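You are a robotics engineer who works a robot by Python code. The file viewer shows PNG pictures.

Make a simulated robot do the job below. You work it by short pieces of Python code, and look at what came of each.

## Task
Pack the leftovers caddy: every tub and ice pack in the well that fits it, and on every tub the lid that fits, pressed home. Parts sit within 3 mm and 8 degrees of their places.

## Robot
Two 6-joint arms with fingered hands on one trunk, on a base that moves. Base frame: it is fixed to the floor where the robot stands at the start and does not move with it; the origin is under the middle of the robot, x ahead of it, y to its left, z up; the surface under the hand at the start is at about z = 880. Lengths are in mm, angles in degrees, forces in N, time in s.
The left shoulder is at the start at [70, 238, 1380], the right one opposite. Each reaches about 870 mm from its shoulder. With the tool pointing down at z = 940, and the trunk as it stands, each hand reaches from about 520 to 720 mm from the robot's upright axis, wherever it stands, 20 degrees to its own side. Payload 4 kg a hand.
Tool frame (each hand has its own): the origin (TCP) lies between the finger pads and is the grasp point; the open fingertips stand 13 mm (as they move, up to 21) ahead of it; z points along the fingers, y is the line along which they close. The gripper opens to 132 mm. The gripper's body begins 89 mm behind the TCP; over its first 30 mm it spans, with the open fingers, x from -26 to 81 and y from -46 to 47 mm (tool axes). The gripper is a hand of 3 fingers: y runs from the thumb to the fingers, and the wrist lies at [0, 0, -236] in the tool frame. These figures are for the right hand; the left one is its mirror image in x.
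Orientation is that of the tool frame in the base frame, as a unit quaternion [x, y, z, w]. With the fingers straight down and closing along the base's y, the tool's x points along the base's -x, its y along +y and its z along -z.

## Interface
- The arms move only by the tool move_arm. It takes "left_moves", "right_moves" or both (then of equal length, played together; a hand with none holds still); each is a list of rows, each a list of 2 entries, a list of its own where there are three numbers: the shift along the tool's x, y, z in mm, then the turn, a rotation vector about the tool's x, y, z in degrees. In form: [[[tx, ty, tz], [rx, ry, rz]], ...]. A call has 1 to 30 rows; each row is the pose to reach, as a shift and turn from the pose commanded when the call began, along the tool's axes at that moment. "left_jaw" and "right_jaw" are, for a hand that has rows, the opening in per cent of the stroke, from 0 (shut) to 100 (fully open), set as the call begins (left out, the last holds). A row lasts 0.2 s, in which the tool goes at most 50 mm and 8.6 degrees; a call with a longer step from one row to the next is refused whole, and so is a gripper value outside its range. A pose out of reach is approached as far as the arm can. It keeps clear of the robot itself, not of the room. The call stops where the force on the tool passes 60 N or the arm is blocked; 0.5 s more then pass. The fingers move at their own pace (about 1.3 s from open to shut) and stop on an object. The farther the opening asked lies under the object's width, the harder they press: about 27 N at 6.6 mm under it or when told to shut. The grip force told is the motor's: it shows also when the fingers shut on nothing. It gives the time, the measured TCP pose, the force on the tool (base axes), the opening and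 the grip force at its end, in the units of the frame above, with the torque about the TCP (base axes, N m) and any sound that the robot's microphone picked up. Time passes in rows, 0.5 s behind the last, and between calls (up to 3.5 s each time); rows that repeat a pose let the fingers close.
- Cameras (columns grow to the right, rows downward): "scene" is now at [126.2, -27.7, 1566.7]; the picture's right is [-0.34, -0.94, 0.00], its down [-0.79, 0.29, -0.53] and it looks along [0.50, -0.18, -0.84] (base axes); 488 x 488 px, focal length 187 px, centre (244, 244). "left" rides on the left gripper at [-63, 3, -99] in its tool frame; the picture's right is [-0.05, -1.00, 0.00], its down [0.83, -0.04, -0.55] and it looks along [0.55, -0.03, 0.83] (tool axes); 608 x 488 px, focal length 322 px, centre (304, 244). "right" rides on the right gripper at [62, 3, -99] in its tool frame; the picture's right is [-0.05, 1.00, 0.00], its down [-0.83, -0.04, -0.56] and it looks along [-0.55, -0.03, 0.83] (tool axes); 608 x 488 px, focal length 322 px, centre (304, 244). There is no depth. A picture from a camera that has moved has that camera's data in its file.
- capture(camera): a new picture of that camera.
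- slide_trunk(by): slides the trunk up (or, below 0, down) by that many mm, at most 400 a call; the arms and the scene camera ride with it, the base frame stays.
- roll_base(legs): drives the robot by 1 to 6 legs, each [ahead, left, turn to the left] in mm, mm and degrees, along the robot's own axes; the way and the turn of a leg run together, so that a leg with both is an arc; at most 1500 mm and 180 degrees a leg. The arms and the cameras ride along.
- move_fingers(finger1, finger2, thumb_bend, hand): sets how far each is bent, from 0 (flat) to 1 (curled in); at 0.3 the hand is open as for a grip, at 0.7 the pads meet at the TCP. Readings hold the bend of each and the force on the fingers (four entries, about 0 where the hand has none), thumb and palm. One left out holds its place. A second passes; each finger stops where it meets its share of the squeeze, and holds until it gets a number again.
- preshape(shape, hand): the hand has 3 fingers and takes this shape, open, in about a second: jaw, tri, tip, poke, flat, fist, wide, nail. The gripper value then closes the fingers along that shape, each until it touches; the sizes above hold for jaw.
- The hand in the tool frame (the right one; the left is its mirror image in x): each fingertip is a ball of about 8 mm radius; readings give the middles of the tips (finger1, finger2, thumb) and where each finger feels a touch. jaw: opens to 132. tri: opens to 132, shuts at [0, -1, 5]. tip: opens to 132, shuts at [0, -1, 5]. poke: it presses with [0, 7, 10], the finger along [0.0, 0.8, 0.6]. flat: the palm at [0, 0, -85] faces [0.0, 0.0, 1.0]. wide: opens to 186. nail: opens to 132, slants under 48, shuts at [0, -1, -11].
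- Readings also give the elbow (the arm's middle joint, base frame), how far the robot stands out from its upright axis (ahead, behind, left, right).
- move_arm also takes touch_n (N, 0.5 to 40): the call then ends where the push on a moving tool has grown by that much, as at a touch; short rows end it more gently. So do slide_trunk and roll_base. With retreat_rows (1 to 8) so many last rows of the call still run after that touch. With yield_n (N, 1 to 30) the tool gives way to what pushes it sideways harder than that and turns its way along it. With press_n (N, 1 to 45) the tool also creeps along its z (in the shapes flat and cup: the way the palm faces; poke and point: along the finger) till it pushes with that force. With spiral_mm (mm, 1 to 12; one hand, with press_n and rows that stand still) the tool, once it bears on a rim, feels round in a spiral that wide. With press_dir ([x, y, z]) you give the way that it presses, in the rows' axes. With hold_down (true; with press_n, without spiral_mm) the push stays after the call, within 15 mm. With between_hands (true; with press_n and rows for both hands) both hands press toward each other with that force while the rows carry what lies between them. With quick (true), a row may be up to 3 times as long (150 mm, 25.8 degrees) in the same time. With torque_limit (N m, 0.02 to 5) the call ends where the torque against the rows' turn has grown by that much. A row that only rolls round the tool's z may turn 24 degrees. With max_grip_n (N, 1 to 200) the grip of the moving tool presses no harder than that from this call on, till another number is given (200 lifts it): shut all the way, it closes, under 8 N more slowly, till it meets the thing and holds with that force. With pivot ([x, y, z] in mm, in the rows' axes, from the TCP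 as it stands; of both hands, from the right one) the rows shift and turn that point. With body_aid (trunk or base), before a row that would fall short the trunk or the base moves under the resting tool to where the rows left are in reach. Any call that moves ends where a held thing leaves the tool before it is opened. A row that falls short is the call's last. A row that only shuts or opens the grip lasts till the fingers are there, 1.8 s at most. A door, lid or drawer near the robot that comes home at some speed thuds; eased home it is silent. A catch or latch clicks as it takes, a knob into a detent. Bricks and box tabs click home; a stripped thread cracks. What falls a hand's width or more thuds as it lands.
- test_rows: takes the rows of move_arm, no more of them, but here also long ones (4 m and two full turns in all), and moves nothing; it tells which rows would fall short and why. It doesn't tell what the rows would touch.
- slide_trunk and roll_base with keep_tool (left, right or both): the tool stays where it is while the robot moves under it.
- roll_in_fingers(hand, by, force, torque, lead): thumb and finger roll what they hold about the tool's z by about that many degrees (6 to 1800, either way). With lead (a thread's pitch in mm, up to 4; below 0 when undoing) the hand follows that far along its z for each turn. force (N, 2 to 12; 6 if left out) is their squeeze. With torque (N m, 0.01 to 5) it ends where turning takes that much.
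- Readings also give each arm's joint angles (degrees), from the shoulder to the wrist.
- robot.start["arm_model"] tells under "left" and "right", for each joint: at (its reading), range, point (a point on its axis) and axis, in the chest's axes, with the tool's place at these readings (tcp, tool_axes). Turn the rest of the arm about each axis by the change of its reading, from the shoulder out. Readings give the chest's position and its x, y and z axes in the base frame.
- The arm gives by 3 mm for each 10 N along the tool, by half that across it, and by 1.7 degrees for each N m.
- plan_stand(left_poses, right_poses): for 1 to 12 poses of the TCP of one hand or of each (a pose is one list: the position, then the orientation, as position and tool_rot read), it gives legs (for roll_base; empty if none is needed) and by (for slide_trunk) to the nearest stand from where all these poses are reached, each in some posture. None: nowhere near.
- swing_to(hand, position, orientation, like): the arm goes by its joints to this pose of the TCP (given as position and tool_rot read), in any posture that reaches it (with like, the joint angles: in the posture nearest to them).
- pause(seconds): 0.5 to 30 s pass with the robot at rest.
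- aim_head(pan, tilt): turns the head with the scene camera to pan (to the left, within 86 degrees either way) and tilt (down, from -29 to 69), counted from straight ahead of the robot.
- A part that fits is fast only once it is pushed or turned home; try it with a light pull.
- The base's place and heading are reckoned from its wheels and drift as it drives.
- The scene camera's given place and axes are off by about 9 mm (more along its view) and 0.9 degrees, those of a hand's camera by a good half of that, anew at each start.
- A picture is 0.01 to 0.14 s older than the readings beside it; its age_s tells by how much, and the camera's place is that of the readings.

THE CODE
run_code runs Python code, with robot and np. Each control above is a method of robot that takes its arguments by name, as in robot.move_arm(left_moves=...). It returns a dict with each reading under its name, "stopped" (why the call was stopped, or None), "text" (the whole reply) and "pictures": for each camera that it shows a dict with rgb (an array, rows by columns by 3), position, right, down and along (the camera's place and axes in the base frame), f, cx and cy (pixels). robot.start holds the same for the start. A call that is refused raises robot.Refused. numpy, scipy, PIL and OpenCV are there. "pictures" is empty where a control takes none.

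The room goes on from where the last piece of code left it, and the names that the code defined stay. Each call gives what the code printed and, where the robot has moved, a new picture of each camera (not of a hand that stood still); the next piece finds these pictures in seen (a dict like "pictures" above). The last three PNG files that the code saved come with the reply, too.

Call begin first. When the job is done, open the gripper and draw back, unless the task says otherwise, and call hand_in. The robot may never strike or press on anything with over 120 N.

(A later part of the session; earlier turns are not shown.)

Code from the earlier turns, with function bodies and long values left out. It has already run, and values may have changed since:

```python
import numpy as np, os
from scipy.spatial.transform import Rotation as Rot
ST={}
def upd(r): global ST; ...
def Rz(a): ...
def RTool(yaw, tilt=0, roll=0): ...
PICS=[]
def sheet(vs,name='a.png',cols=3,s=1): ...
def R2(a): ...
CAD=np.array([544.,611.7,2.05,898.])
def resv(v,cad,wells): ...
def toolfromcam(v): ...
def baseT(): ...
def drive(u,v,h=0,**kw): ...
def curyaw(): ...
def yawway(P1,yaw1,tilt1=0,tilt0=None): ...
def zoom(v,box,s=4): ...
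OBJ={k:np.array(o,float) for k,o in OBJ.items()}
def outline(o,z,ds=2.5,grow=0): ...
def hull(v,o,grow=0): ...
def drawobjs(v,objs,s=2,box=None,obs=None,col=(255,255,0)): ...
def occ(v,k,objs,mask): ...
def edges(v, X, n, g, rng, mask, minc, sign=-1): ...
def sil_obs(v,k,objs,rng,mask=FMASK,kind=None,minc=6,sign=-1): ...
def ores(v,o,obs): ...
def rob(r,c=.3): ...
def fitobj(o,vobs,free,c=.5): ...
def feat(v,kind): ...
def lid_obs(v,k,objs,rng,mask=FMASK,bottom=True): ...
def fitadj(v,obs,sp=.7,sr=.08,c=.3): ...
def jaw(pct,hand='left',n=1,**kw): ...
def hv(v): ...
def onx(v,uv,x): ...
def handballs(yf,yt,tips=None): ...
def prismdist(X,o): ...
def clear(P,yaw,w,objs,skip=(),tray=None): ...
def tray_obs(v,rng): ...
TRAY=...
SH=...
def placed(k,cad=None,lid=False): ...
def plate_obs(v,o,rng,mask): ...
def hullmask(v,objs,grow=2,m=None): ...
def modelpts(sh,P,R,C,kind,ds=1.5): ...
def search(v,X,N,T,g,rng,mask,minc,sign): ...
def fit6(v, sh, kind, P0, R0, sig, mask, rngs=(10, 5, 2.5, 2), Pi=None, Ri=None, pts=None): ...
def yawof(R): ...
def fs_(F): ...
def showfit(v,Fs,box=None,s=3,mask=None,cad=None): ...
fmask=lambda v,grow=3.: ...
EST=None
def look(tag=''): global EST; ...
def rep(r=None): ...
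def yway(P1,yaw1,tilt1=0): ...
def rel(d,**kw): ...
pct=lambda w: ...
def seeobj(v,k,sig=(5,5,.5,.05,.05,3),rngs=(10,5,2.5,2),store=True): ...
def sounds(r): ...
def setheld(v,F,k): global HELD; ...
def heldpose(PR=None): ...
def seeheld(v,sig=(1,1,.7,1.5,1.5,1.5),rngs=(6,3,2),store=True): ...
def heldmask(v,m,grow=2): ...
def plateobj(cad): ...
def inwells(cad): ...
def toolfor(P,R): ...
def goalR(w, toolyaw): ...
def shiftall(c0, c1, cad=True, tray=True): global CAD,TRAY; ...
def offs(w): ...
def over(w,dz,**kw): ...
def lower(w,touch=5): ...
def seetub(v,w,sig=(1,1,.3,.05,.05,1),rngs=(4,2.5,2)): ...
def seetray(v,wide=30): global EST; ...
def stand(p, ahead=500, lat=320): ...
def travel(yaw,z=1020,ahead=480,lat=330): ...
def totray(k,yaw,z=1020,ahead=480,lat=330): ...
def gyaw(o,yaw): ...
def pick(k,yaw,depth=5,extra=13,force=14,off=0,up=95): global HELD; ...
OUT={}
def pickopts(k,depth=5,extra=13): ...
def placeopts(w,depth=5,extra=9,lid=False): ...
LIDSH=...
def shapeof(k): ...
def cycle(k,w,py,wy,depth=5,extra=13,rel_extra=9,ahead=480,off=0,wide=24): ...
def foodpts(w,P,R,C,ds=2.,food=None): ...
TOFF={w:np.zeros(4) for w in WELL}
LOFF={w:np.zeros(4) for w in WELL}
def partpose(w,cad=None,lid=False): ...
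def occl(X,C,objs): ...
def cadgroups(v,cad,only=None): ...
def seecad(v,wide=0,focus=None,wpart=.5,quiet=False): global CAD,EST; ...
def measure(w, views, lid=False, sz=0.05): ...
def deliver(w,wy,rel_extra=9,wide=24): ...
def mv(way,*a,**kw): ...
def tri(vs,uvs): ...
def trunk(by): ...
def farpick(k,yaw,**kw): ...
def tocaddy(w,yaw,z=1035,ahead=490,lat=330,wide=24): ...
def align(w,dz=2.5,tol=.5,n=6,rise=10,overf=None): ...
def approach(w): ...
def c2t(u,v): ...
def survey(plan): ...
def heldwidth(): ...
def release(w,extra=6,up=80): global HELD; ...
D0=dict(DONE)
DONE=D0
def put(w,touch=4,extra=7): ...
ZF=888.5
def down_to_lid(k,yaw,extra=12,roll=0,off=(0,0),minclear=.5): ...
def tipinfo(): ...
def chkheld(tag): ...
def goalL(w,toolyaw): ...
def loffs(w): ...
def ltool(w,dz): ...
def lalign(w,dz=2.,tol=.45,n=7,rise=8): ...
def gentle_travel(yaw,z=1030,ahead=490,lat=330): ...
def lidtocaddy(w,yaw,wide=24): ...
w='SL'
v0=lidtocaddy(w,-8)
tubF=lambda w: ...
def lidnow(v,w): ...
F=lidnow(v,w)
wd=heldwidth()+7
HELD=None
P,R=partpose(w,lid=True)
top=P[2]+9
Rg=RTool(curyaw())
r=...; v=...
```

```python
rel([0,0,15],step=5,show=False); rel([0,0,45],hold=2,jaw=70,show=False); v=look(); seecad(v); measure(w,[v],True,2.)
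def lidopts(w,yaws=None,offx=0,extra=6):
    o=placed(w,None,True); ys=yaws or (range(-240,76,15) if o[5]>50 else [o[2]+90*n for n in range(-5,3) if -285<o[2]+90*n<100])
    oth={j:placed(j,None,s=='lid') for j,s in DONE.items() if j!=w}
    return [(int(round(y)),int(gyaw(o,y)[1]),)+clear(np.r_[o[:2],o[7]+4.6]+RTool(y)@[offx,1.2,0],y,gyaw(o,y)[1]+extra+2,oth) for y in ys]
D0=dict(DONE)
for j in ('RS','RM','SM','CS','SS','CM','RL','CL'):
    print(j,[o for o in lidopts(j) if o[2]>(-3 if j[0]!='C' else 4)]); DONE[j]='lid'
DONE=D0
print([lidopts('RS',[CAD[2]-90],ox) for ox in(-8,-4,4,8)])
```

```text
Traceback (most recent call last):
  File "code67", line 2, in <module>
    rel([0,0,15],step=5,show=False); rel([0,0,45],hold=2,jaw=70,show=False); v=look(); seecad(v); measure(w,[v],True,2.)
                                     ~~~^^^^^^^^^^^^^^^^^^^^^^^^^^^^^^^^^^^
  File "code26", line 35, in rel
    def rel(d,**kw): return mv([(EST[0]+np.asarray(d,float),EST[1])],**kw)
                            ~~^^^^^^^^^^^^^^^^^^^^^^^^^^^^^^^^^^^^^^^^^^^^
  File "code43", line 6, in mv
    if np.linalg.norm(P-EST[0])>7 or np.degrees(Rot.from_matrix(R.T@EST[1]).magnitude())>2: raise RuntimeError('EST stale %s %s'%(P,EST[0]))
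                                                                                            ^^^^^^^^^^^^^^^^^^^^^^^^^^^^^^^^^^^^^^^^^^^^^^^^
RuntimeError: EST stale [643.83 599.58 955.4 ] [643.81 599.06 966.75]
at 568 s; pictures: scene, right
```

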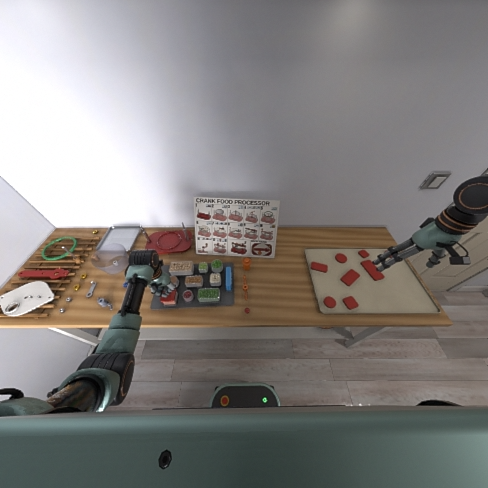

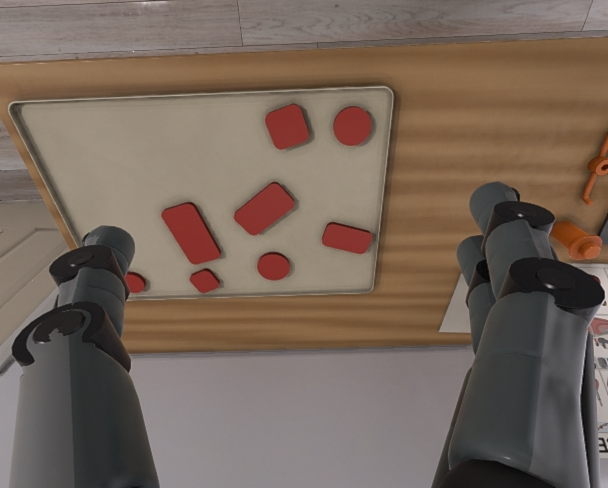

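```python
look(); rel([0,0,20],step=7,show=False); rel([0,0,35],hold=3,jaw=70,show=False); v=look(); seecad(v); measure(w,[v],True,2.)
def lidopts(w,yaws=None,offx=0,extra=6):
    o=placed(w,None,True); ys=yaws or (range(-240,76,15) if o[5]>50 else [o[2]+90*n for n in range(-5,3) if -285<o[2]+90*n<100])
    oth={j:placed(j,None,s=='lid') for j,s in DONE.items() if j!=w}
    return [(int(round(y)),int(gyaw(o,y)[1]),)+clear(np.r_[o[:2],o[7]+4.6]+RTool(y)@[offx,1.2,0],y,gyaw(o,y)[1]+extra+2,oth) for y in ys]
D0=dict(DONE)
for j in ('RS','RM','SM','CS','SS','CM','RL','CL'):
    print(j,[o for o in lidopts(j) if o[2]>(-3 if j[0]!='C' else 4)]); DONE[j]='lid'
DONE=D0
print([lidopts('RS',[CAD[2]-90],ox) for ox in(-8,-4,4,8)])
```

```text
caddy [702.94 484.33  -8.68] moved [ 0.51 -1.4   0.16] rims 0/9.00 plate 35/0.20 parts 321/0.17 dz -0.85
SL lid offset [ 0.15 -0.07 -0.27 -0.11] n 82 md 0.17
RS [(-279, 45, 6.1, 'CS'), (-189, 81, 12.4, 'SM'), (-99, 45, -1.4, 'RL'), (-9, 81, 12.1, 'CM'), (81, 45, 6.1, 'CS')]
RM [(-279, 52, 8.2, 'SM'), (-189, 97, 5.0, 'CS'), (-99, 52, 2.7, 'SM'), (-9, 97, 4.6, 'CS'), (81, 52, 8.2, 'SM')]
SM [(-279, 52, -0.5, 'RM'), (-99, 52, -2.2, 'CL'), (-9, 52, 2.9, 'IR'), (81, 52, -0.5, 'RM')]
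CS [(45, 45, 5.4, 'SL'), (60, 45, 8.8, 'RS'), (75, 45, 6.7, 'RS')]
SS [(-279, 45, 4.2, 'RS'), (-99, 45, 9.1, 'RS'), (81, 45, 4.2, 'RS')]
CM [(-210, 52, 7.3, 'RS'), (-195, 52, 5.1, 'IL'), (-180, 52, 5.4, 'IL'), (-165, 52, 7.5, 'RS')]
RL [(-279, 59, 0.3, 'CM'), (-189, 113, 5.1, 'SS'), (-99, 59, 9.1, 'CM'), (-9, 113, 7.1, 'SS'), (81, 59, 0.3, 'CM')]
CL [(-150, 59, 9.5, 'SS'), (-135, 59, 7.4, 'SM'), (-60, 59, 8.3, 'SS')]
[[(-99, 45, 4.4, 'RL')], [(-99, 45, 1.3, 'RL')], [(-99, 45, -3.3, 'RL')], [(-99, 45, -4.2, 'RL')]]
at 573 s; pictures: scene, left
```

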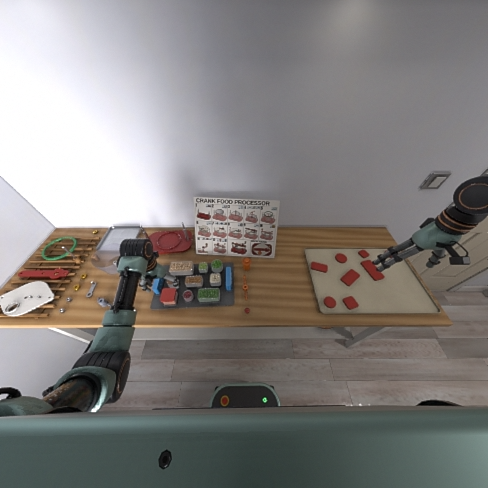

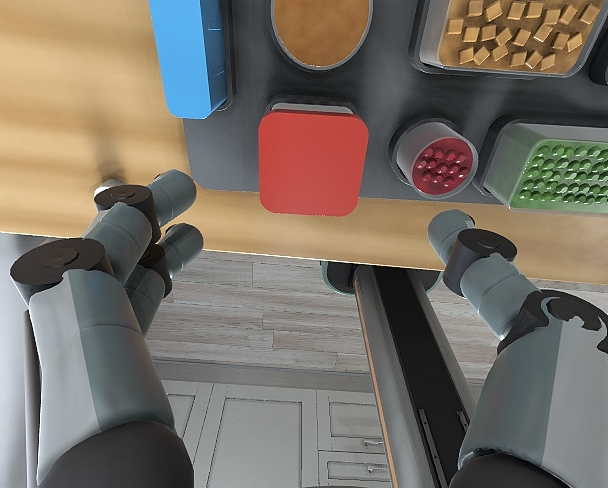

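```python
SNAP={'SL':True}
def lidpick(k,yaw,offx=0,extra=11):
    global HELD
    e=R2(TRAY[2]+1.35).T@(OBJ[k][:2]-TRAY[:2]); far=e[0]+566.6-125>520
    v=totray(k,yaw,lat=290 if far else 330)
    if far:
        b=baseT(); mv(yway(np.r_[b[:2]+R2(b[2])@[560,290],1050],yaw),show=False); trunk(-50); v=look(); seetray(v,0)
    v,F=down_to_lid(k,yaw,extra,off=(offx,.7))
    r=upd(robot.move_arm(left_moves=[[[0,0,0],[0,0,0]]]*5,press_n=5))
    r=jaw(0,n=3,max_grip_n=4.5,press_n=5); tipinfo()
    v2=look(); F2=seeobj(v2,k,sig=(3,3,.7,.3,.3,3),store=False); setheld(v2,F2,k)
    rel([0,0,9],step=2,hold=1,show=False); tipinfo()
    if ST['stopped']: raise RuntimeError('lost')
    v=look(); F=seeheld(v,sig=(1,1,.5,.7,.7,1.5)); HELD['im']=showfit(v,[F],(160,80,460,324),2)
    HELD['im'].save('a.png')
    if F['P'][2]<886.5 or HELD['p'][2]>14.6 or ST['left_finger forces'][4]<3: raise RuntimeError('poor hold')
    OUT[k]=OBJ.pop(k)
    if far:
        rel([0,0,60],step=15,show=False); b=baseT(); mv([(np.r_[b[:2]+R2(b[2])@[555,290],985],EST[1])],step=18,show=False); trunk(50)
        if ST['stopped']: raise RuntimeError('stopped')
def lidset(w):
    global HELD
    v=lalign(w); F=seeheld(v,store=False); im=showfit(v,[F,tubF(w)],(160,80,460,324),2)
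    d,e=loffs(w); r=rel([0,0,-d[2]-8.2],step=1.25,touch_n=3,hold=3,show=False); v=look(); seecad(v,quiet=True); print(r.get('left_mean force'),sounds(r)); F=lidnow(v,w)
    Pg,_=goalL(w,curyaw()); showfit(v,[F,tubF(w)],(160,80,460,324),3).save('a.png')
    if F['P'][2]-Pg[2]>-5.8 or np.abs(np.degrees(F['R'][:2,2])).max()>2: raise RuntimeError('lid not down')
    return im
def lidfinish(w,ims=()):
    global HELD
    wd=heldwidth()+5.5; oth={j:placed(j,None,s=='lid') for j,s in DONE.items() if j!=w}; print('open to %.1f'%wd,clear(EST[0],curyaw(),wd,oth))
    jaw(pct(wd),n=2); rep(); DONE[w]='lid'; HELD=None; LOFF[w]=TOFF[w].copy()
    rel([0,0,34],step=6,hold=1,show=False); v=look(); seecad(v); measure(w,[v],True,2.)
    if abs(LOFF[w][3])>1.5 or np.abs(LOFF[w][:2]-TOFF[w][:2]).max()>1.5: showfit(v,[],(160,60,460,324),3).save('a.png'); raise RuntimeError('lid off')
    return press(w,ims)
def press(w,ims=(),forces=(20,28)):
    jaw(0,n=2,max_grip_n=12); look(); seecad(PICS[-1],quiet=True)
    P,R=partpose(w,lid=True); top=P[2]+9; Rg=RTool(curyaw())
    mv([(np.r_[P[:2],EST[0][2]-2],Rg),(np.r_[P[:2],top+18],Rg)],step=6,hold=1,show=False)
    r=upd(robot.move_arm(left_moves=[[[0,0,1.5*i],[0,0,0]] for i in range(1,7)],touch_n=3))
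    for f in forces:
        r=upd(robot.move_arm(left_moves=[[[0,0,0],[0,0,0]]]*10,press_n=f)); print('press',f,r.get('left_mean force'),r['stopped'],sounds(r))
        if 'snap' in r['text']: SNAP[w]=True; break
    upd(robot.move_arm(left_moves=[[[0,0,-5*i],[0,0,0]] for i in range(1,8)])); look()
    rel([0,0,40],hold=3,jaw=70,show=False); v=look(); seecad(v); measure(w,[v],True,2.)
    P,R=partpose(w,lid=True); sheet(list(ims)+[showfit(v,[dict(P=P,R=R,sh=LIDSH[w])],(160,40,460,284),2)],'a.png',3); print('SNAP',SNAP)
def lidcycle(w,py,wy,offx=0,extra=11):
    lidpick('l'+w,py,offx,extra); im0=HELD['im']; lidtocaddy(w,wy); im=lidset(w); lidfinish(w,[im0,im])
print([lidopts('RM',[CAD[2]-90],ox) for ox in(4,8,10)])
lidcycle('RS',-119,-99,offx=-8)
```

```text
[[(-99, 52, 2.8, 'SM')], [(-99, 52, 3.7, 'SM')], [(-99, 52, 4.4, 'SM')]]
base [ 111.88 -393.32  -11.1 ] 
coarse [109.2   4.    6. ]
tray moved [2.91 5.   0.04] n 103 md 0.40
lRS P [ 669.53 -141.7   883.02] yaw -29.82 tilt [ 0. -0.] n 180 inl 177 md 0.27 dx [ 0.98  0.28 -0.98  0.    0.    0.15]
clearance (36.7, 'rim') opening 56.1
lRS P [ 669.01 -143.77  883.17] yaw -29.79 tilt [0. 0.] n 183 inl 180 md 0.14 dx [-0.53 -2.07 -0.83 -0.    0.    0.03]
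t 586.3 Pt [ 665.23 -148.62  897.9 ] yaw -119.8 F [0.2 0.7 0.4] T [0.   0.   0.01] grip 56.8 0.1 [0.2, 0.1, 0.0, 0.0, 0.1] q [ 16.  14.  68.  13. -84. -24.] STOP: stopped in row 7 (left hand): the force on the tool changed by as much as was asked; the commanded pose now lies on the row's line, as far along as the tool got
lRS P [ 669.96 -141.87  883.97] yaw -29.88 tilt [-0. -0.] n 182 inl 180 md 0.11 dx [ 0.95  1.89 -0.03  0.   -0.   -0.09]
TCP over lid [-2.88 -7.37 14.3 ]
  tips [[-12.4, 30.1, 5.4], [11.3, 30.2, 4.6], [0.1, -28.8, 4.0]] touch [[-12.7, 26.9, 8.8], [10.8, 27.0, 9.6], [0.1, -22.6, 6.3]] f [3.8, 4.3, 0.0, 0.0, 4.4] w 40.8
lRS P [ 672.   -144.42  882.97] yaw -28.92 tilt [0.06 0.09] n 142 inl 137 md 0.13 dx [ 2.06 -2.54 -1.03 -0.09  0.06  0.96]
  held: p [ 7.32  0.02 14.09] tilt [0.07 0.02] yaw 90.87
  tips [[-12.4, 30.1, 5.4], [12.1, 28.7, 4.8], [-0.1, -29.2, 4.7]] touch [[-11.8, 23.6, 4.7], [10.6, 22.9, 5.7], [0.7, -22.3, 6.6]] f [2.1, 2.2, 0.0, 0.0, 4.1] w 40.5
in hand P [ 669.68 -143.14  890.8 ] yaw -28.85 tilt [0.39 0.02] n 139 inl 131 md 0.25 dx [-0.29  0.1  -0.47 -0.21 -0.05  0.04] sd [0.11 0.15 0.32 0.4  0.51 0.24]
  held: p [ 7.24 -0.25 14.55] tilt [ 0.23 -0.12] yaw 90.91
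base [157.14 268.65 -11.4 ] 
coarse [336.1   3.   -7.5]
caddy [708.17 481.9   -9.32] moved [ 2.78 -7.47 -0.68] rims 0/9.00 plate 47/0.40 parts 326/0.16 dz -1.11
RS part offset [ 0.55  0.58 -0.26 -0.01] n 43 md 0.32
in hand P [ 704.16  506.06 1014.52] yaw -8.43 tilt [-1.1   0.78] n 121 inl 114 md 0.18 dx [ 0.14 -0.14  0.32 -0.67 -1.02 -0.22] sd [0.13 0.17 0.39 0.4  0.73 0.28]
caddy [707.5  481.28  -9.26] moved [-0.68 -0.62  0.06] rims 0/9.00 plate 15/0.55 parts 372/0.28 dz -0.44
lid from tub top [-0.64 -0.11  6.06] rot [-0.02  0.11  0.24]
lid from tub top [ 0.89 -0.47  1.85] rot [-0.01 -0.39 -0.27]
lid from tub top [-0.04  0.46  1.61] rot [ 0.17  0.15 -0.25]
lid from tub top [ 0.05 -0.28  2.67] rot [ 0.12  0.16 -0.26]
in hand P [703.95 486.34 932.66] yaw -10.16 tilt [-0.66  0.47] n 140 inl 131 md 0.36 dx [-0.09 -0.14  0.5  -0.59 -0.83 -0.43] sd [0.13 0.16 0.37 0.41 0.79 0.27]
lid from tub top [ 0.05 -0.28  2.67] rot [ 0.12  0.16 -0.26]
[0.21, 0.33, 2.05] []
   seen lid from tub top [ 0.05 -0.46 -5.6 ] tilt [ 0.14 -0.02] moved in hand [ 0.03 -0.18  1.96 -0.1   0.   -0.35] inl 139
Traceback (most recent call last):
  File "code69", line 50, in <module>
    lidcycle('RS',-119,-99,offx=-8)
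    ~~~~~~~~^^^^^^^^^^^^^^^^^^^^^^^
  File "code69", line 48, in lidcycle
    lidpick('l'+w,py,offx,extra); im0=HELD['im']; lidtocaddy(w,wy); im=lidset(w); lidfinish(w,[im0,im])
                                                                       ~~~~~~^^^
  File "code69", line 27, in lidset
    if F['P'][2]-Pg[2]>-5.8 or np.abs(np.degrees(F['R'][:2,2])).max()>2: raise RuntimeError('lid not down')
                                                                         ^^^^^^^^^^^^^^^^^^^^^^^^^^^^^^^^^^
RuntimeError: lid not down
at 606 s; pictures: scene, right, left, a.png
```

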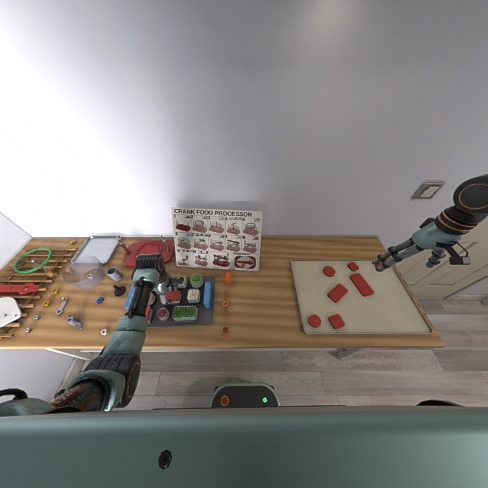

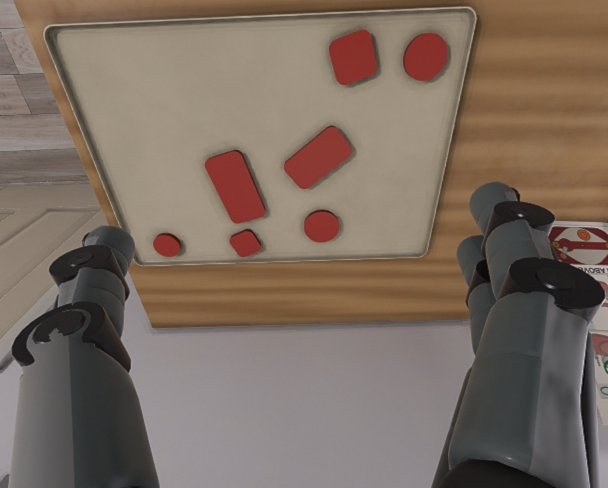

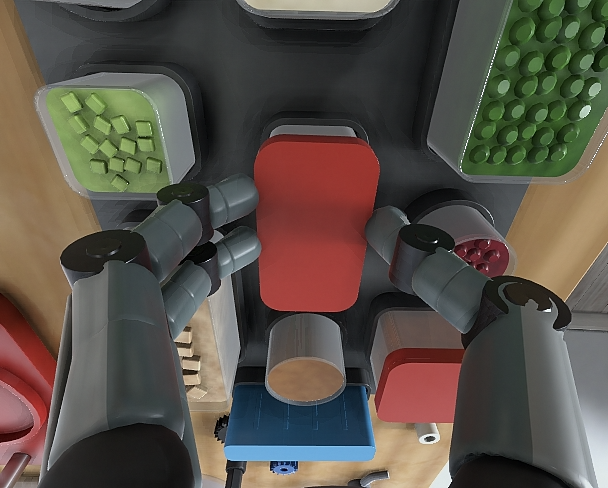

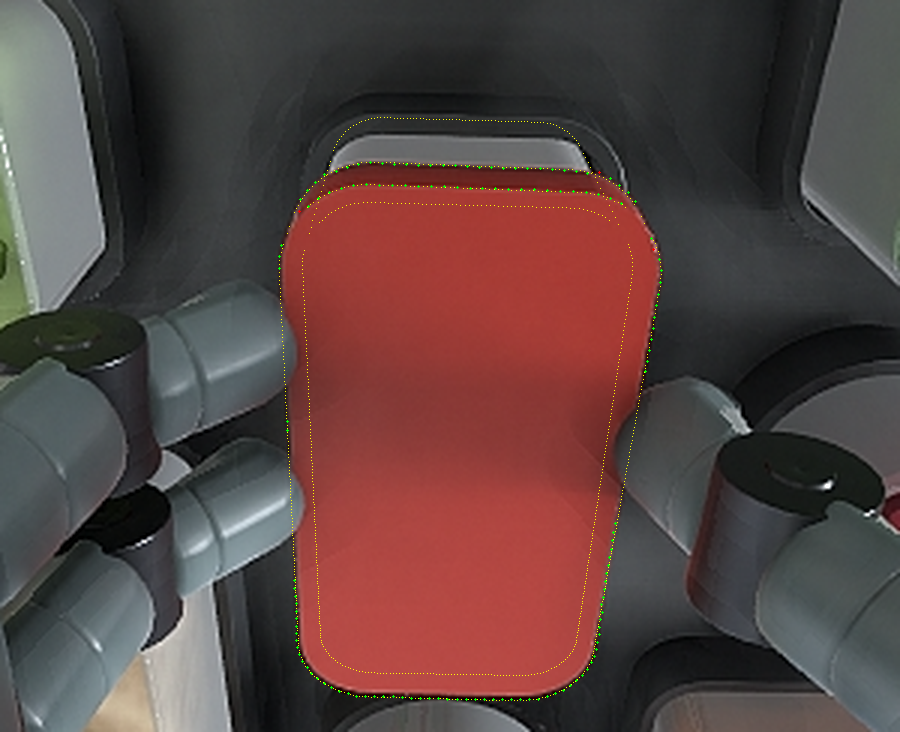

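```python
lidfinish('RS')
```

```text
open to 52.4 (4.8, 'RL')
t 607.5 Pt [701.41 481.19 936.5 ] yaw -100.6 F [0.3 0.3 0. ] T [-0.01  0.    0.02] grip 51.2 0.1 [0.1, 0.0, 0.1, 0.0, 0.1] q [ 14.  10.  79.  10. -93.  -2.] 
caddy [707.4  481.09  -9.29] moved [-1.3  -0.12 -0.01] rims 0/9.00 plate 19/0.69 parts 486/0.26 dz -0.36
RS lid offset [ 0.43 -0.08 -0.78  1.78] n 88 md 0.18
Traceback (most recent call last):
  File "code70", line 2, in <module>
    lidfinish('RS')
    ~~~~~~~~~^^^^^^
  File "code69", line 34, in lidfinish
    if abs(LOFF[w][3])>1.5 or np.abs(LOFF[w][:2]-TOFF[w][:2]).max()>1.5: showfit(v,[],(160,60,460,324),3).save('a.png'); raise RuntimeError('lid off')
                                                                                                                         ^^^^^^^^^^^^^^^^^^^^^^^^^^^^^
RuntimeError: lid off
at 609 s; pictures: scene, left, a.png
```

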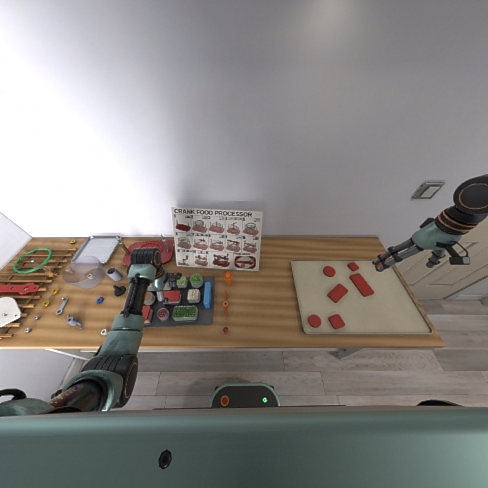

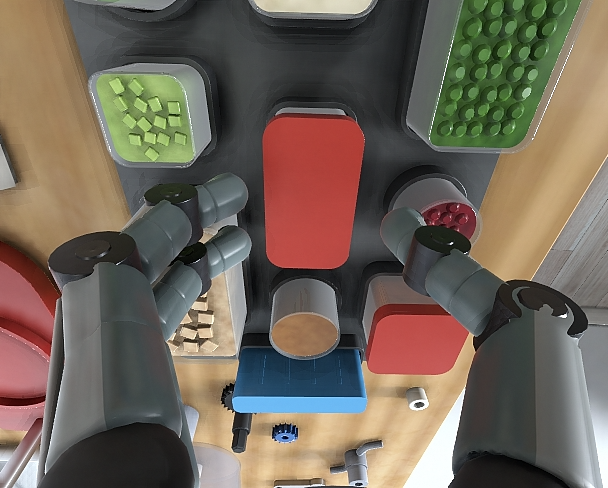

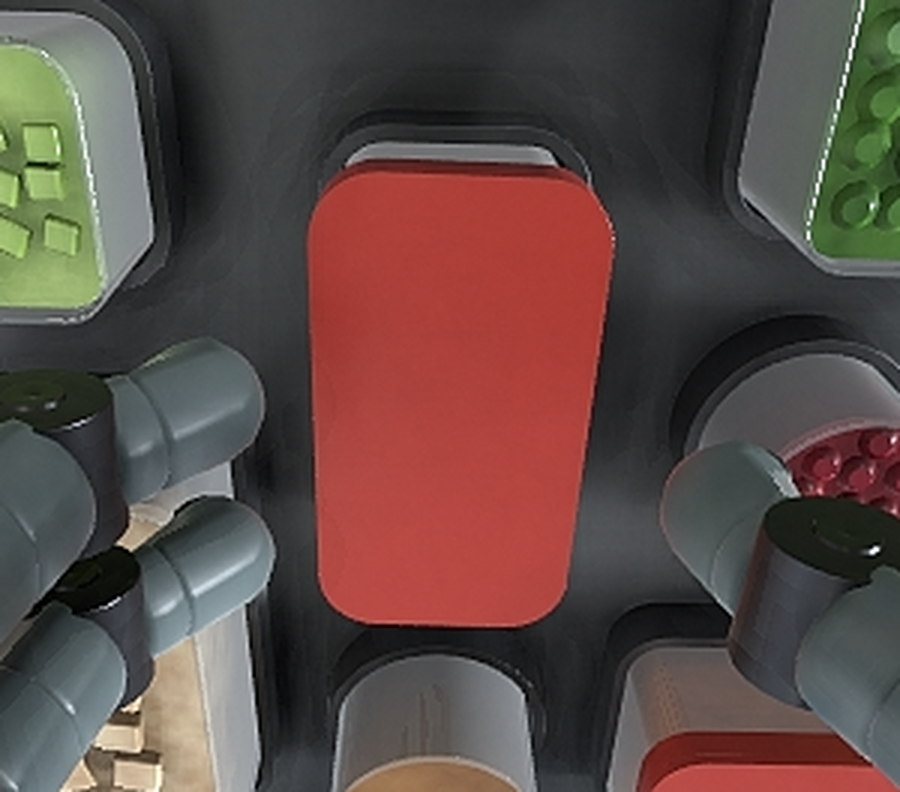

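```python
press('RS')
```

```text
press 20 [-1.9, 1.59, 17.69] None []
press 28 [-3.03, 2.47, 26.61] None []
caddy [709.49 482.49  -9.34] moved [ 2.17  1.26 -0.1 ] rims 0/9.00 plate 34/0.38 parts 518/0.21 dz -0.38
RS lid offset [ 0.51 -0.85 -0.69  3.29] n 76 md 0.18
SNAP {'SL': True}
at 624 s; pictures: scene, left, a.png
```

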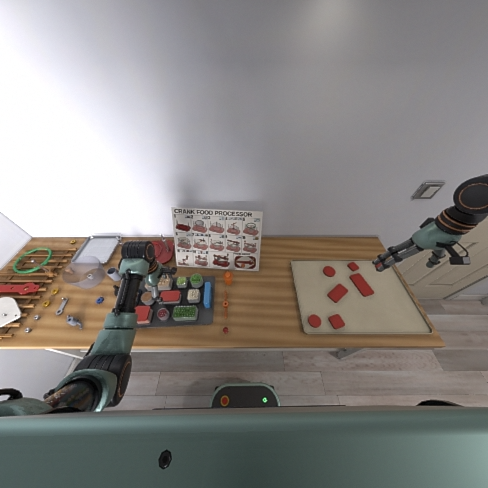

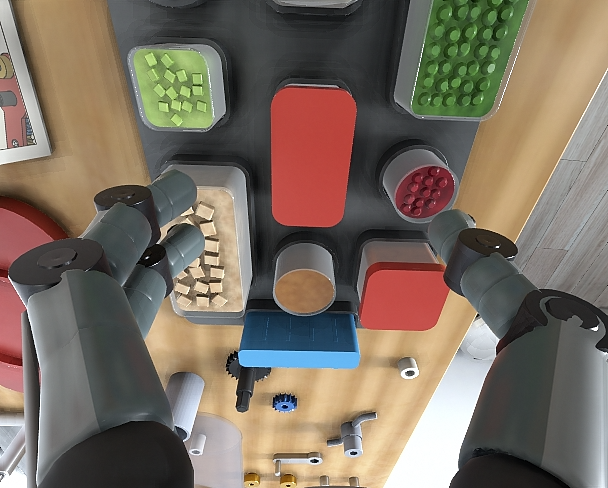

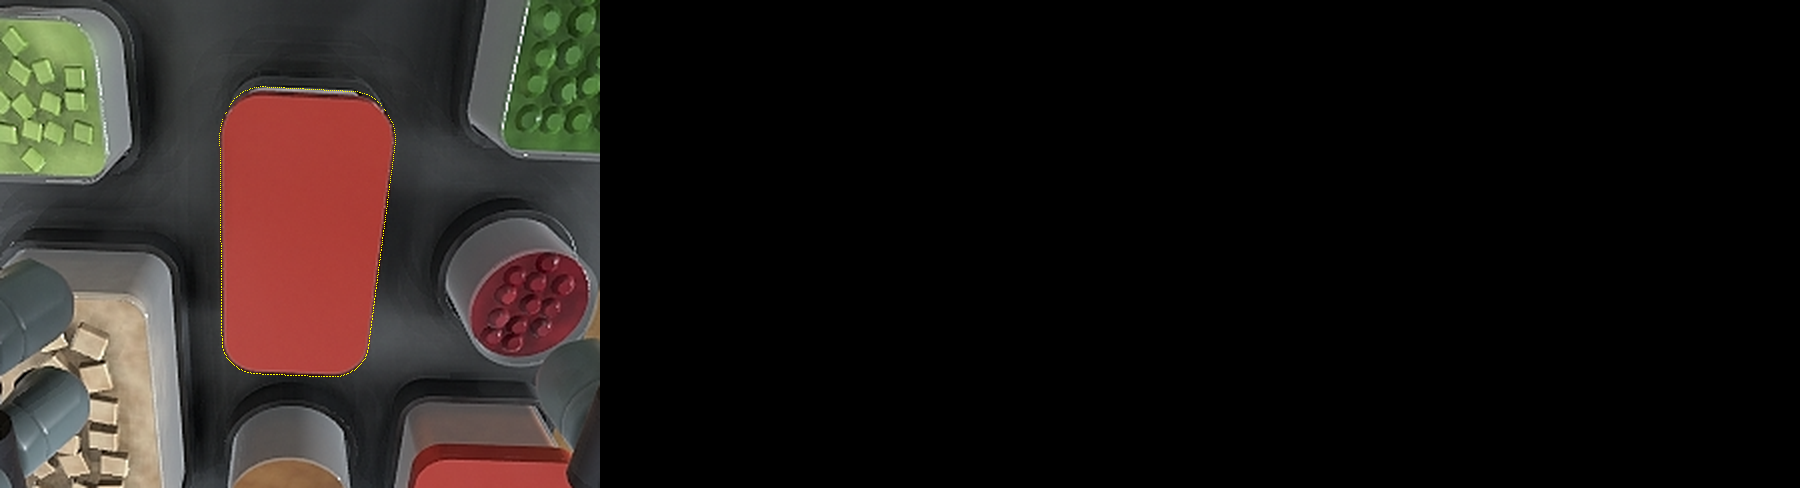

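```python
HEARD=[]
def upd(r):
    global ST
    ST=r
    for l in r['text'].split('\n'):
        if l.startswith('heard'): HEARD.append((r['time_s'],l)); print('  ##',r['time_s'],l)
    return r
w='RS'; LOFF[w][1]=0.2; LOFF[w][3]=0
def pulltest(w,yaw,lift=9.5):
    P,R=partpose(w,lid=True); o=placed(w,None,True); y,wd=gyaw(o,yaw); top=P[2]+9
    mv(yway(np.r_[P[:2],top+45],y),jaw=pct(wd+12),hold=3,show=False); v=look(); seecad(v,quiet=True); P,R=partpose(w,lid=True); Rg=RTool(y)
    oth={j:placed(j,None,s=='lid') for j,s in DONE.items() if j!=w}; c=np.r_[P[:2],top+1.5]+Rg[:,1]*1.2; cl=clear(c,y,ST['left_grip_width'],oth); print(cl)
    if cl[0]<1: raise RuntimeError('tight')
    mv([(c+[0,0,30],Rg),(c,Rg)],touch_n=3,show=False); v=look(); seecad(v,quiet=True)
    jaw(0,n=2,max_grip_n=7); r=upd(robot.pause(seconds=3)); f0=r['left_mean force']; va=look()
    rel([0,0,lift],step=2,hold=1,show=False); r=upd(robot.pause(seconds=3)); print('force before',f0,'lifted',r['left_mean force']); vb=look()
    return va,vb
va,vb=pulltest(w,-9)
sheet([zoom(va,(180,100,460,300),3),zoom(vb,(180,100,460,300),3)],'a.png',2)
```

```text
(9.9, 'CM')
force before [-0.02, 0.2, 0.14] lifted [0.06, 0.1, -1.23]
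at 639 s; pictures: scene, left, a.png
```

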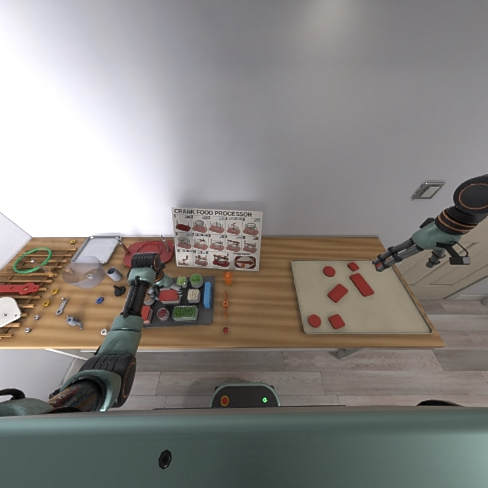

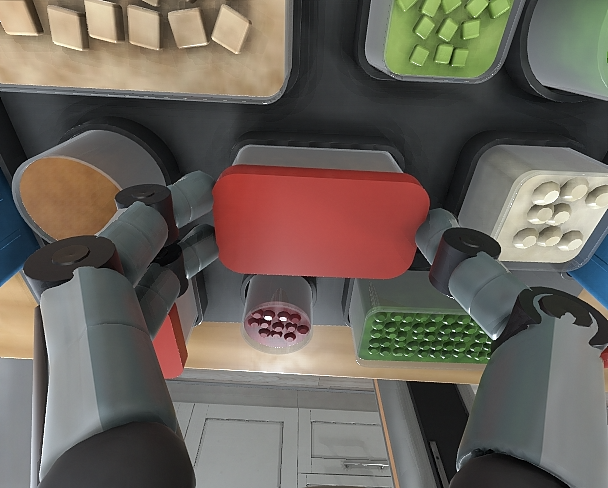

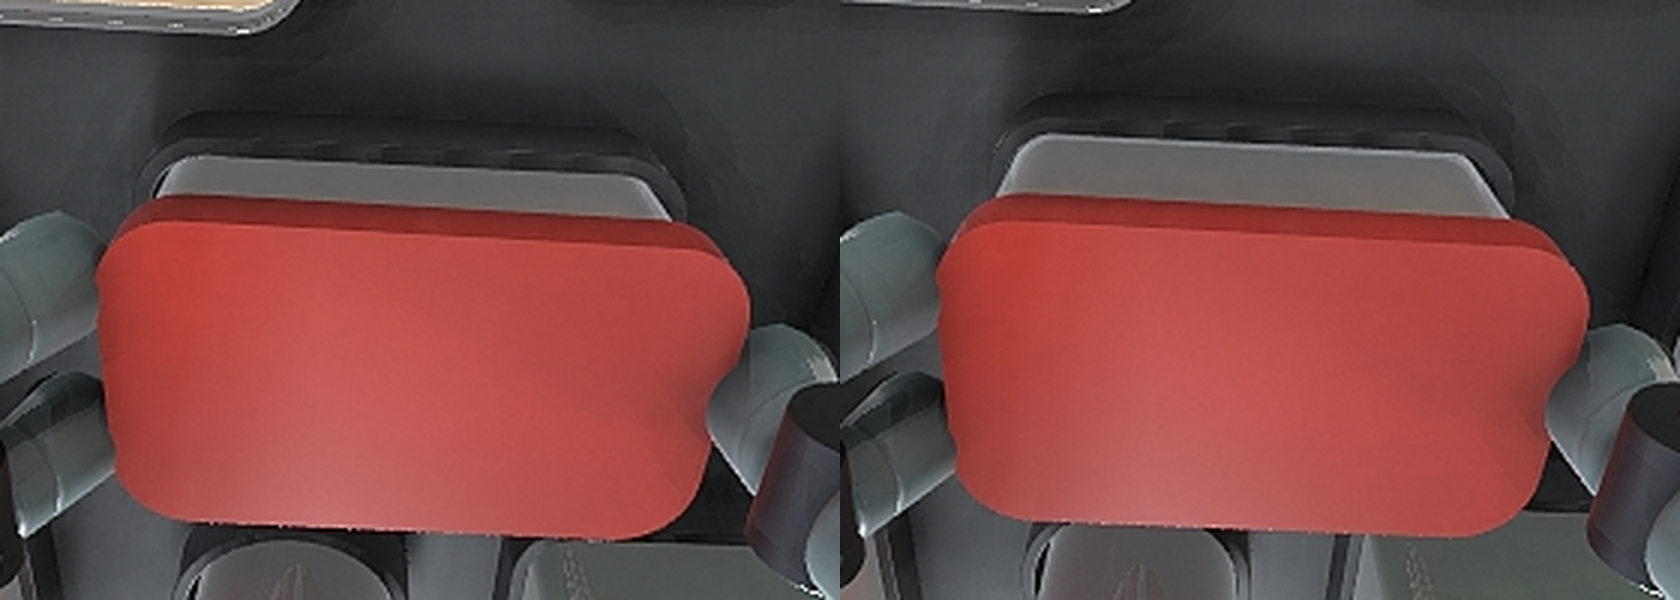

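```python
r=rel([0,0,-10.5],step=1.5,touch_n=3,hold=2); print(r.get('left_mean force'))
jaw(pct(81.5+12),n=2); look(); rel([0,0,34],step=6,hold=1,show=False); SNAP['RS']='pull'
def press(w,ims=(),forces=(20,28)):
    n0=len(HEARD); jaw(0,n=2,max_grip_n=12); look(); seecad(PICS[-1],quiet=True)
    P,R=partpose(w,lid=True); top=ZF+SH[w][3]+2; Rg=RTool(curyaw())
    mv([(np.r_[P[:2],EST[0][2]-2],Rg),(np.r_[P[:2],top+18],Rg)],step=6,hold=1,show=False)
    r=upd(robot.move_arm(left_moves=[[[0,0,1.*i],[0,0,0]] for i in range(1,10)],touch_n=3)); v=look(); seecad(v,quiet=True); print('touch: TCP over nominal lid top %.2f'%(EST[0][2]-top))
    for f in forces:
        r=upd(robot.move_arm(left_moves=[[[0,0,0],[0,0,0]]]*10,press_n=f)); print('press',f,r.get('left_mean force'),r['stopped'])
        if any('snap' in h[1] for h in HEARD[n0:]): SNAP[w]=True
        if w in SNAP: break
    upd(robot.move_arm(left_moves=[[[0,0,-5*i],[0,0,0]] for i in range(1,8)])); look()
    rel([0,0,40],hold=3,jaw=70,show=False); v=look(); seecad(v); LOFF[w][3]=0; measure(w,[v],True,.05)
    P,R=partpose(w,lid=True); ims=list(ims)+[showfit(v,[dict(P=P,R=R,sh=LIDSH[w])],(160,40,460,284),2)]; sheet(ims,'a.png',len(ims)); print('SNAP',SNAP)
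press('RS')
```

```text
t 640.9 Pt [704.54 489.99 934.5 ] yaw -9.3 F [-0.  -0.1 -0.2] T [0.   0.   0.01] grip 76.5 7.2 [3.2, 3.2, 0.0, 0.1, 6.0] q [ 14.  12.  77.  12. -92.  89.] 
[-0.47, 0.47, -0.26]
touch: TCP over nominal lid top 13.64
press 20 [-2.34, 3.61, 17.91] None
caddy [709.19 481.08  -9.33] moved [ 0.72 -0.45  0.01] rims 0/9.00 plate 13/0.32 parts 546/0.20 dz -0.33
RS lid offset [-0.   -0.73 -0.24  0.02] n 88 md 0.56
SNAP {'SL': True, 'RS': 'pull'}
at 657 s; pictures: scene, left, a.png
```

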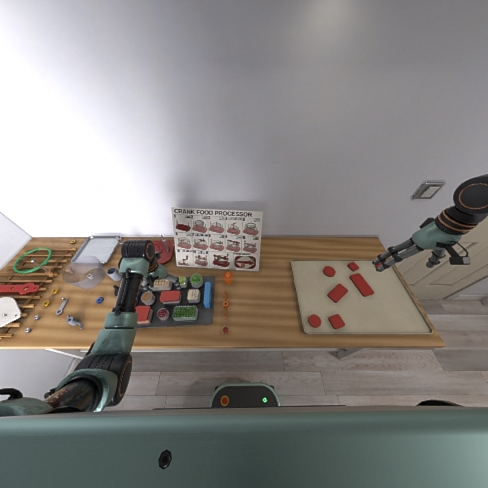

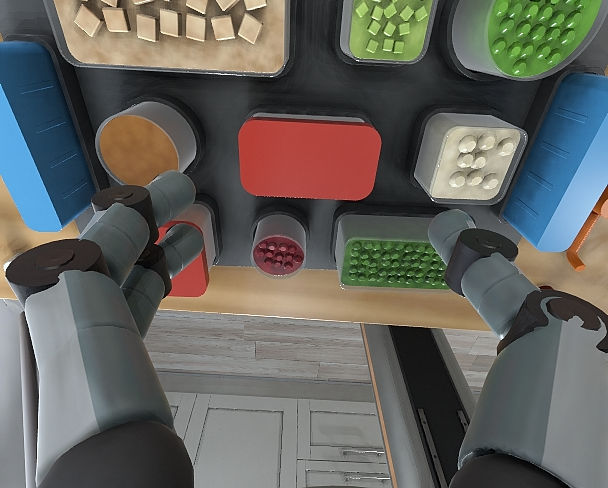

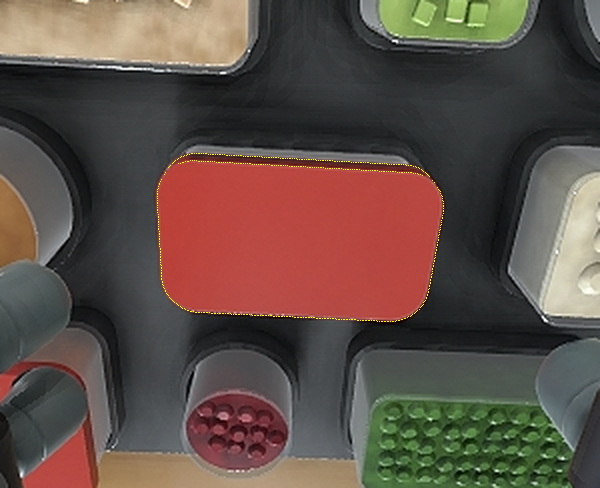

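```python
_mp=modelpts
def modelpts(sh,P,R,C,kind,ds=1.5):
    G=_mp(sh,P,R,C,kind,ds)
    if kind=='l' and G and G[0][3]=='nred' and abs(G[0][0][0,2]-sh[3])<1e-6 and ds<3: G[0]=G[0][:3]+('red',4,-1)
    return G
_cg=cadgroups
def cadgroups(v,cad,only=None): return [g[:4]+(('red' if g[4]=='nred' else g[4]),g[5]) for g in _cg(v,cad,only)]
v=look(); seecad(v); measure('RS',[v],True,2.); LOFF['RS'][3]=0; measure('RS',[v],True)
lidcycle('RM',-64,-99,offx=8)
```

```text
caddy [709.4  481.28  -9.34] moved [ 0.21  0.2  -0.01] rims 0/9.00 plate 12/0.23 parts 545/0.14 dz -0.31
RS lid offset [ 0.02 -0.62 -0.23  0.  ] n 89 md 0.06
RS lid offset [ 0.02 -0.62 -0.23  0.  ] n 89 md 0.06
base [  43.68 -511.1   -11.4 ] 
coarse [198.7  10.   -2. ]
tray moved [ 9.92 -2.11 -0.21] n 198 md 0.22
lRM P [ 583.5  -271.81  883.44] yaw 24.60 tilt [-0.    0.01] n 187 inl 167 md 0.09 dx [-1.24 -0.39 -0.56 -0.01 -0.    0.1 ]
clearance (39.1, 'lCL') opening 62.6
lRM P [ 582.55 -271.39  884.29] yaw 24.60 tilt [0. 0.] n 184 inl 175 md 0.08 dx [-0.96  0.42  0.29 -0.    0.    0.  ]
t 668.0 Pt [ 579.65 -262.02  899.  ] yaw -65.6 F [-0.4 -0.2  0.2] T [ 0.03 -0.02  0.  ] grip 62.9 0.1 [0.1, 0.4, 0.0, 0.0, 0.0] q [ 11.  15.  74.  14. -86.  32.] STOP: stopped in row 7 (left hand): the force on the tool changed by as much as was asked; the commanded pose now lies on the row's line, as far along as the tool got
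lRM P [ 585.02 -271.99  883.87] yaw 24.59 tilt [-0.  0.] n 178 inl 170 md 0.09 dx [ 2.48 -0.59 -0.13 -0.   -0.   -0.01]
TCP over lid [-2.67  8.38 14.56]
  tips [[-11.8, 32.3, 4.8], [11.9, 32.6, 4.9], [-0.6, -32.6, 4.5]] touch [[-11.0, 30.1, 10.2], [12.3, 29.2, 9.5], [0.2, -29.1, 7.4]] f [4.0, 2.9, 0.0, 0.1, 4.9] w 48.9
lRM P [ 584.68 -270.96  884.23] yaw 24.39 tilt [-0.03  0.13] n 139 inl 131 md 0.09 dx [-0.35  1.05  0.23 -0.13 -0.04 -0.21]
  held: p [-7.68 -0.61 14.47] tilt [0.04 0.34] yaw 89.90
  tips [[-11.8, 32.3, 4.8], [11.9, 32.6, 4.9], [-0.6, -32.6, 4.5]] touch [[-11.7, 26.6, 5.4], [11.9, 25.7, 5.5], [0.7, -26.1, 4.9]] f [2.2, 1.9, 0.0, 0.0, 4.1] w 49.4
in hand P [ 583.76 -271.2   889.42] yaw 24.24 tilt [-0.01 -0.41] n 140 inl 134 md 0.11 dx [-0.09 -0.07  0.02  0.45 -0.17 -0.03] sd [0.1  0.1  0.21 0.33 0.5  0.15]
  held: p [-7.66 -0.67 14.45] tilt [-0.29  0.  ] yaw 89.87
base [ 96.1  219.08 -12.3 ] 
coarse [312.5   1.5 -12. ]
caddy [723.79 467.08 -10.38] moved [  1.63 -11.62  -0.83] rims 0/9.00 plate 14/0.18 parts 343/0.17 dz -0.54
RM part offset [ 0.03 -0.42 -0.26 -0.  ] n 30 md 0.10
in hand P [ 642.07  428.82 1015.82] yaw -9.71 tilt [-0.7 -0.7] n 121 inl 121 md 0.12 dx [-0.1  -0.66  0.1   0.61 -0.64 -0.09] sd [0.12 0.1  0.23 0.39 0.8  0.16]
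caddy [724.29 466.44 -10.3 ] moved [ 0.5  -0.64  0.08] rims 0/9.00 plate 30/0.19 parts 271/0.25 dz -1.39
lid from tub top [-0.43  1.05  5.59] rot [0.02 0.05 0.07]
lid from tub top [ 0.44 -0.34  2.26] rot [0.11 0.01 0.08]
lid from tub top [-0.13 -0.12  2.34] rot [ 0.11 -0.    0.08]
in hand P [635.38 412.41 935.94] yaw -10.72 tilt [-0.85 -0.77] n 142 inl 141 md 0.11 dx [-0.14 -0.71  0.11  0.66 -0.85 -0.09] sd [0.11 0.11 0.21 0.36 0.65 0.16]
lid from tub top [-0.13 -0.12  2.34] rot [ 0.11 -0.    0.08]
[0.15, 0.37, 1.11] []
   seen lid from tub top [ 0.13 -0.47 -7.52] tilt [-0.18 -0.4 ] moved in hand [-0.18 -0.67  0.83  0.32 -0.33 -0.12] inl 140
open to 59.5 (3.8, 'SM')
t 688.0 Pt [636.2  421.48 940.2 ] yaw -100.4 F [ 0.2  0.3 -0.4] T [-0.01 -0.02 -0.03] grip 58.9 0.1 [0.0, 0.0, 0.1, 0.1, 0.1] q [ 12.  11.  82.  11. -94.   0.] 
caddy [722.78 466.32 -10.3 ] moved [-0.45  0.1   0.17] rims 0/9.00 plate 40/0.28 parts 436/0.22 dz -1.21
RM lid offset [ 0.12 -0.53 -0.26 -0.34] n 95 md 0.13
touch: TCP over nominal lid top 13.50
  ## 700.6 heard: snap
press 20 [-1.08, 1.85, 17.59] None
caddy [724.8  467.31 -10.38] moved [0.92 0.81 0.08] rims 0/9.00 plate 67/0.39 parts 536/0.24 dz -1.53
RM lid offset [ 0.07 -0.37 -0.37 -0.01] n 93 md 0.14
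SNAP {'SL': True, 'RS': 'pull', 'RM': True}
at 704 s; pictures: scene, right, left, a.png
```

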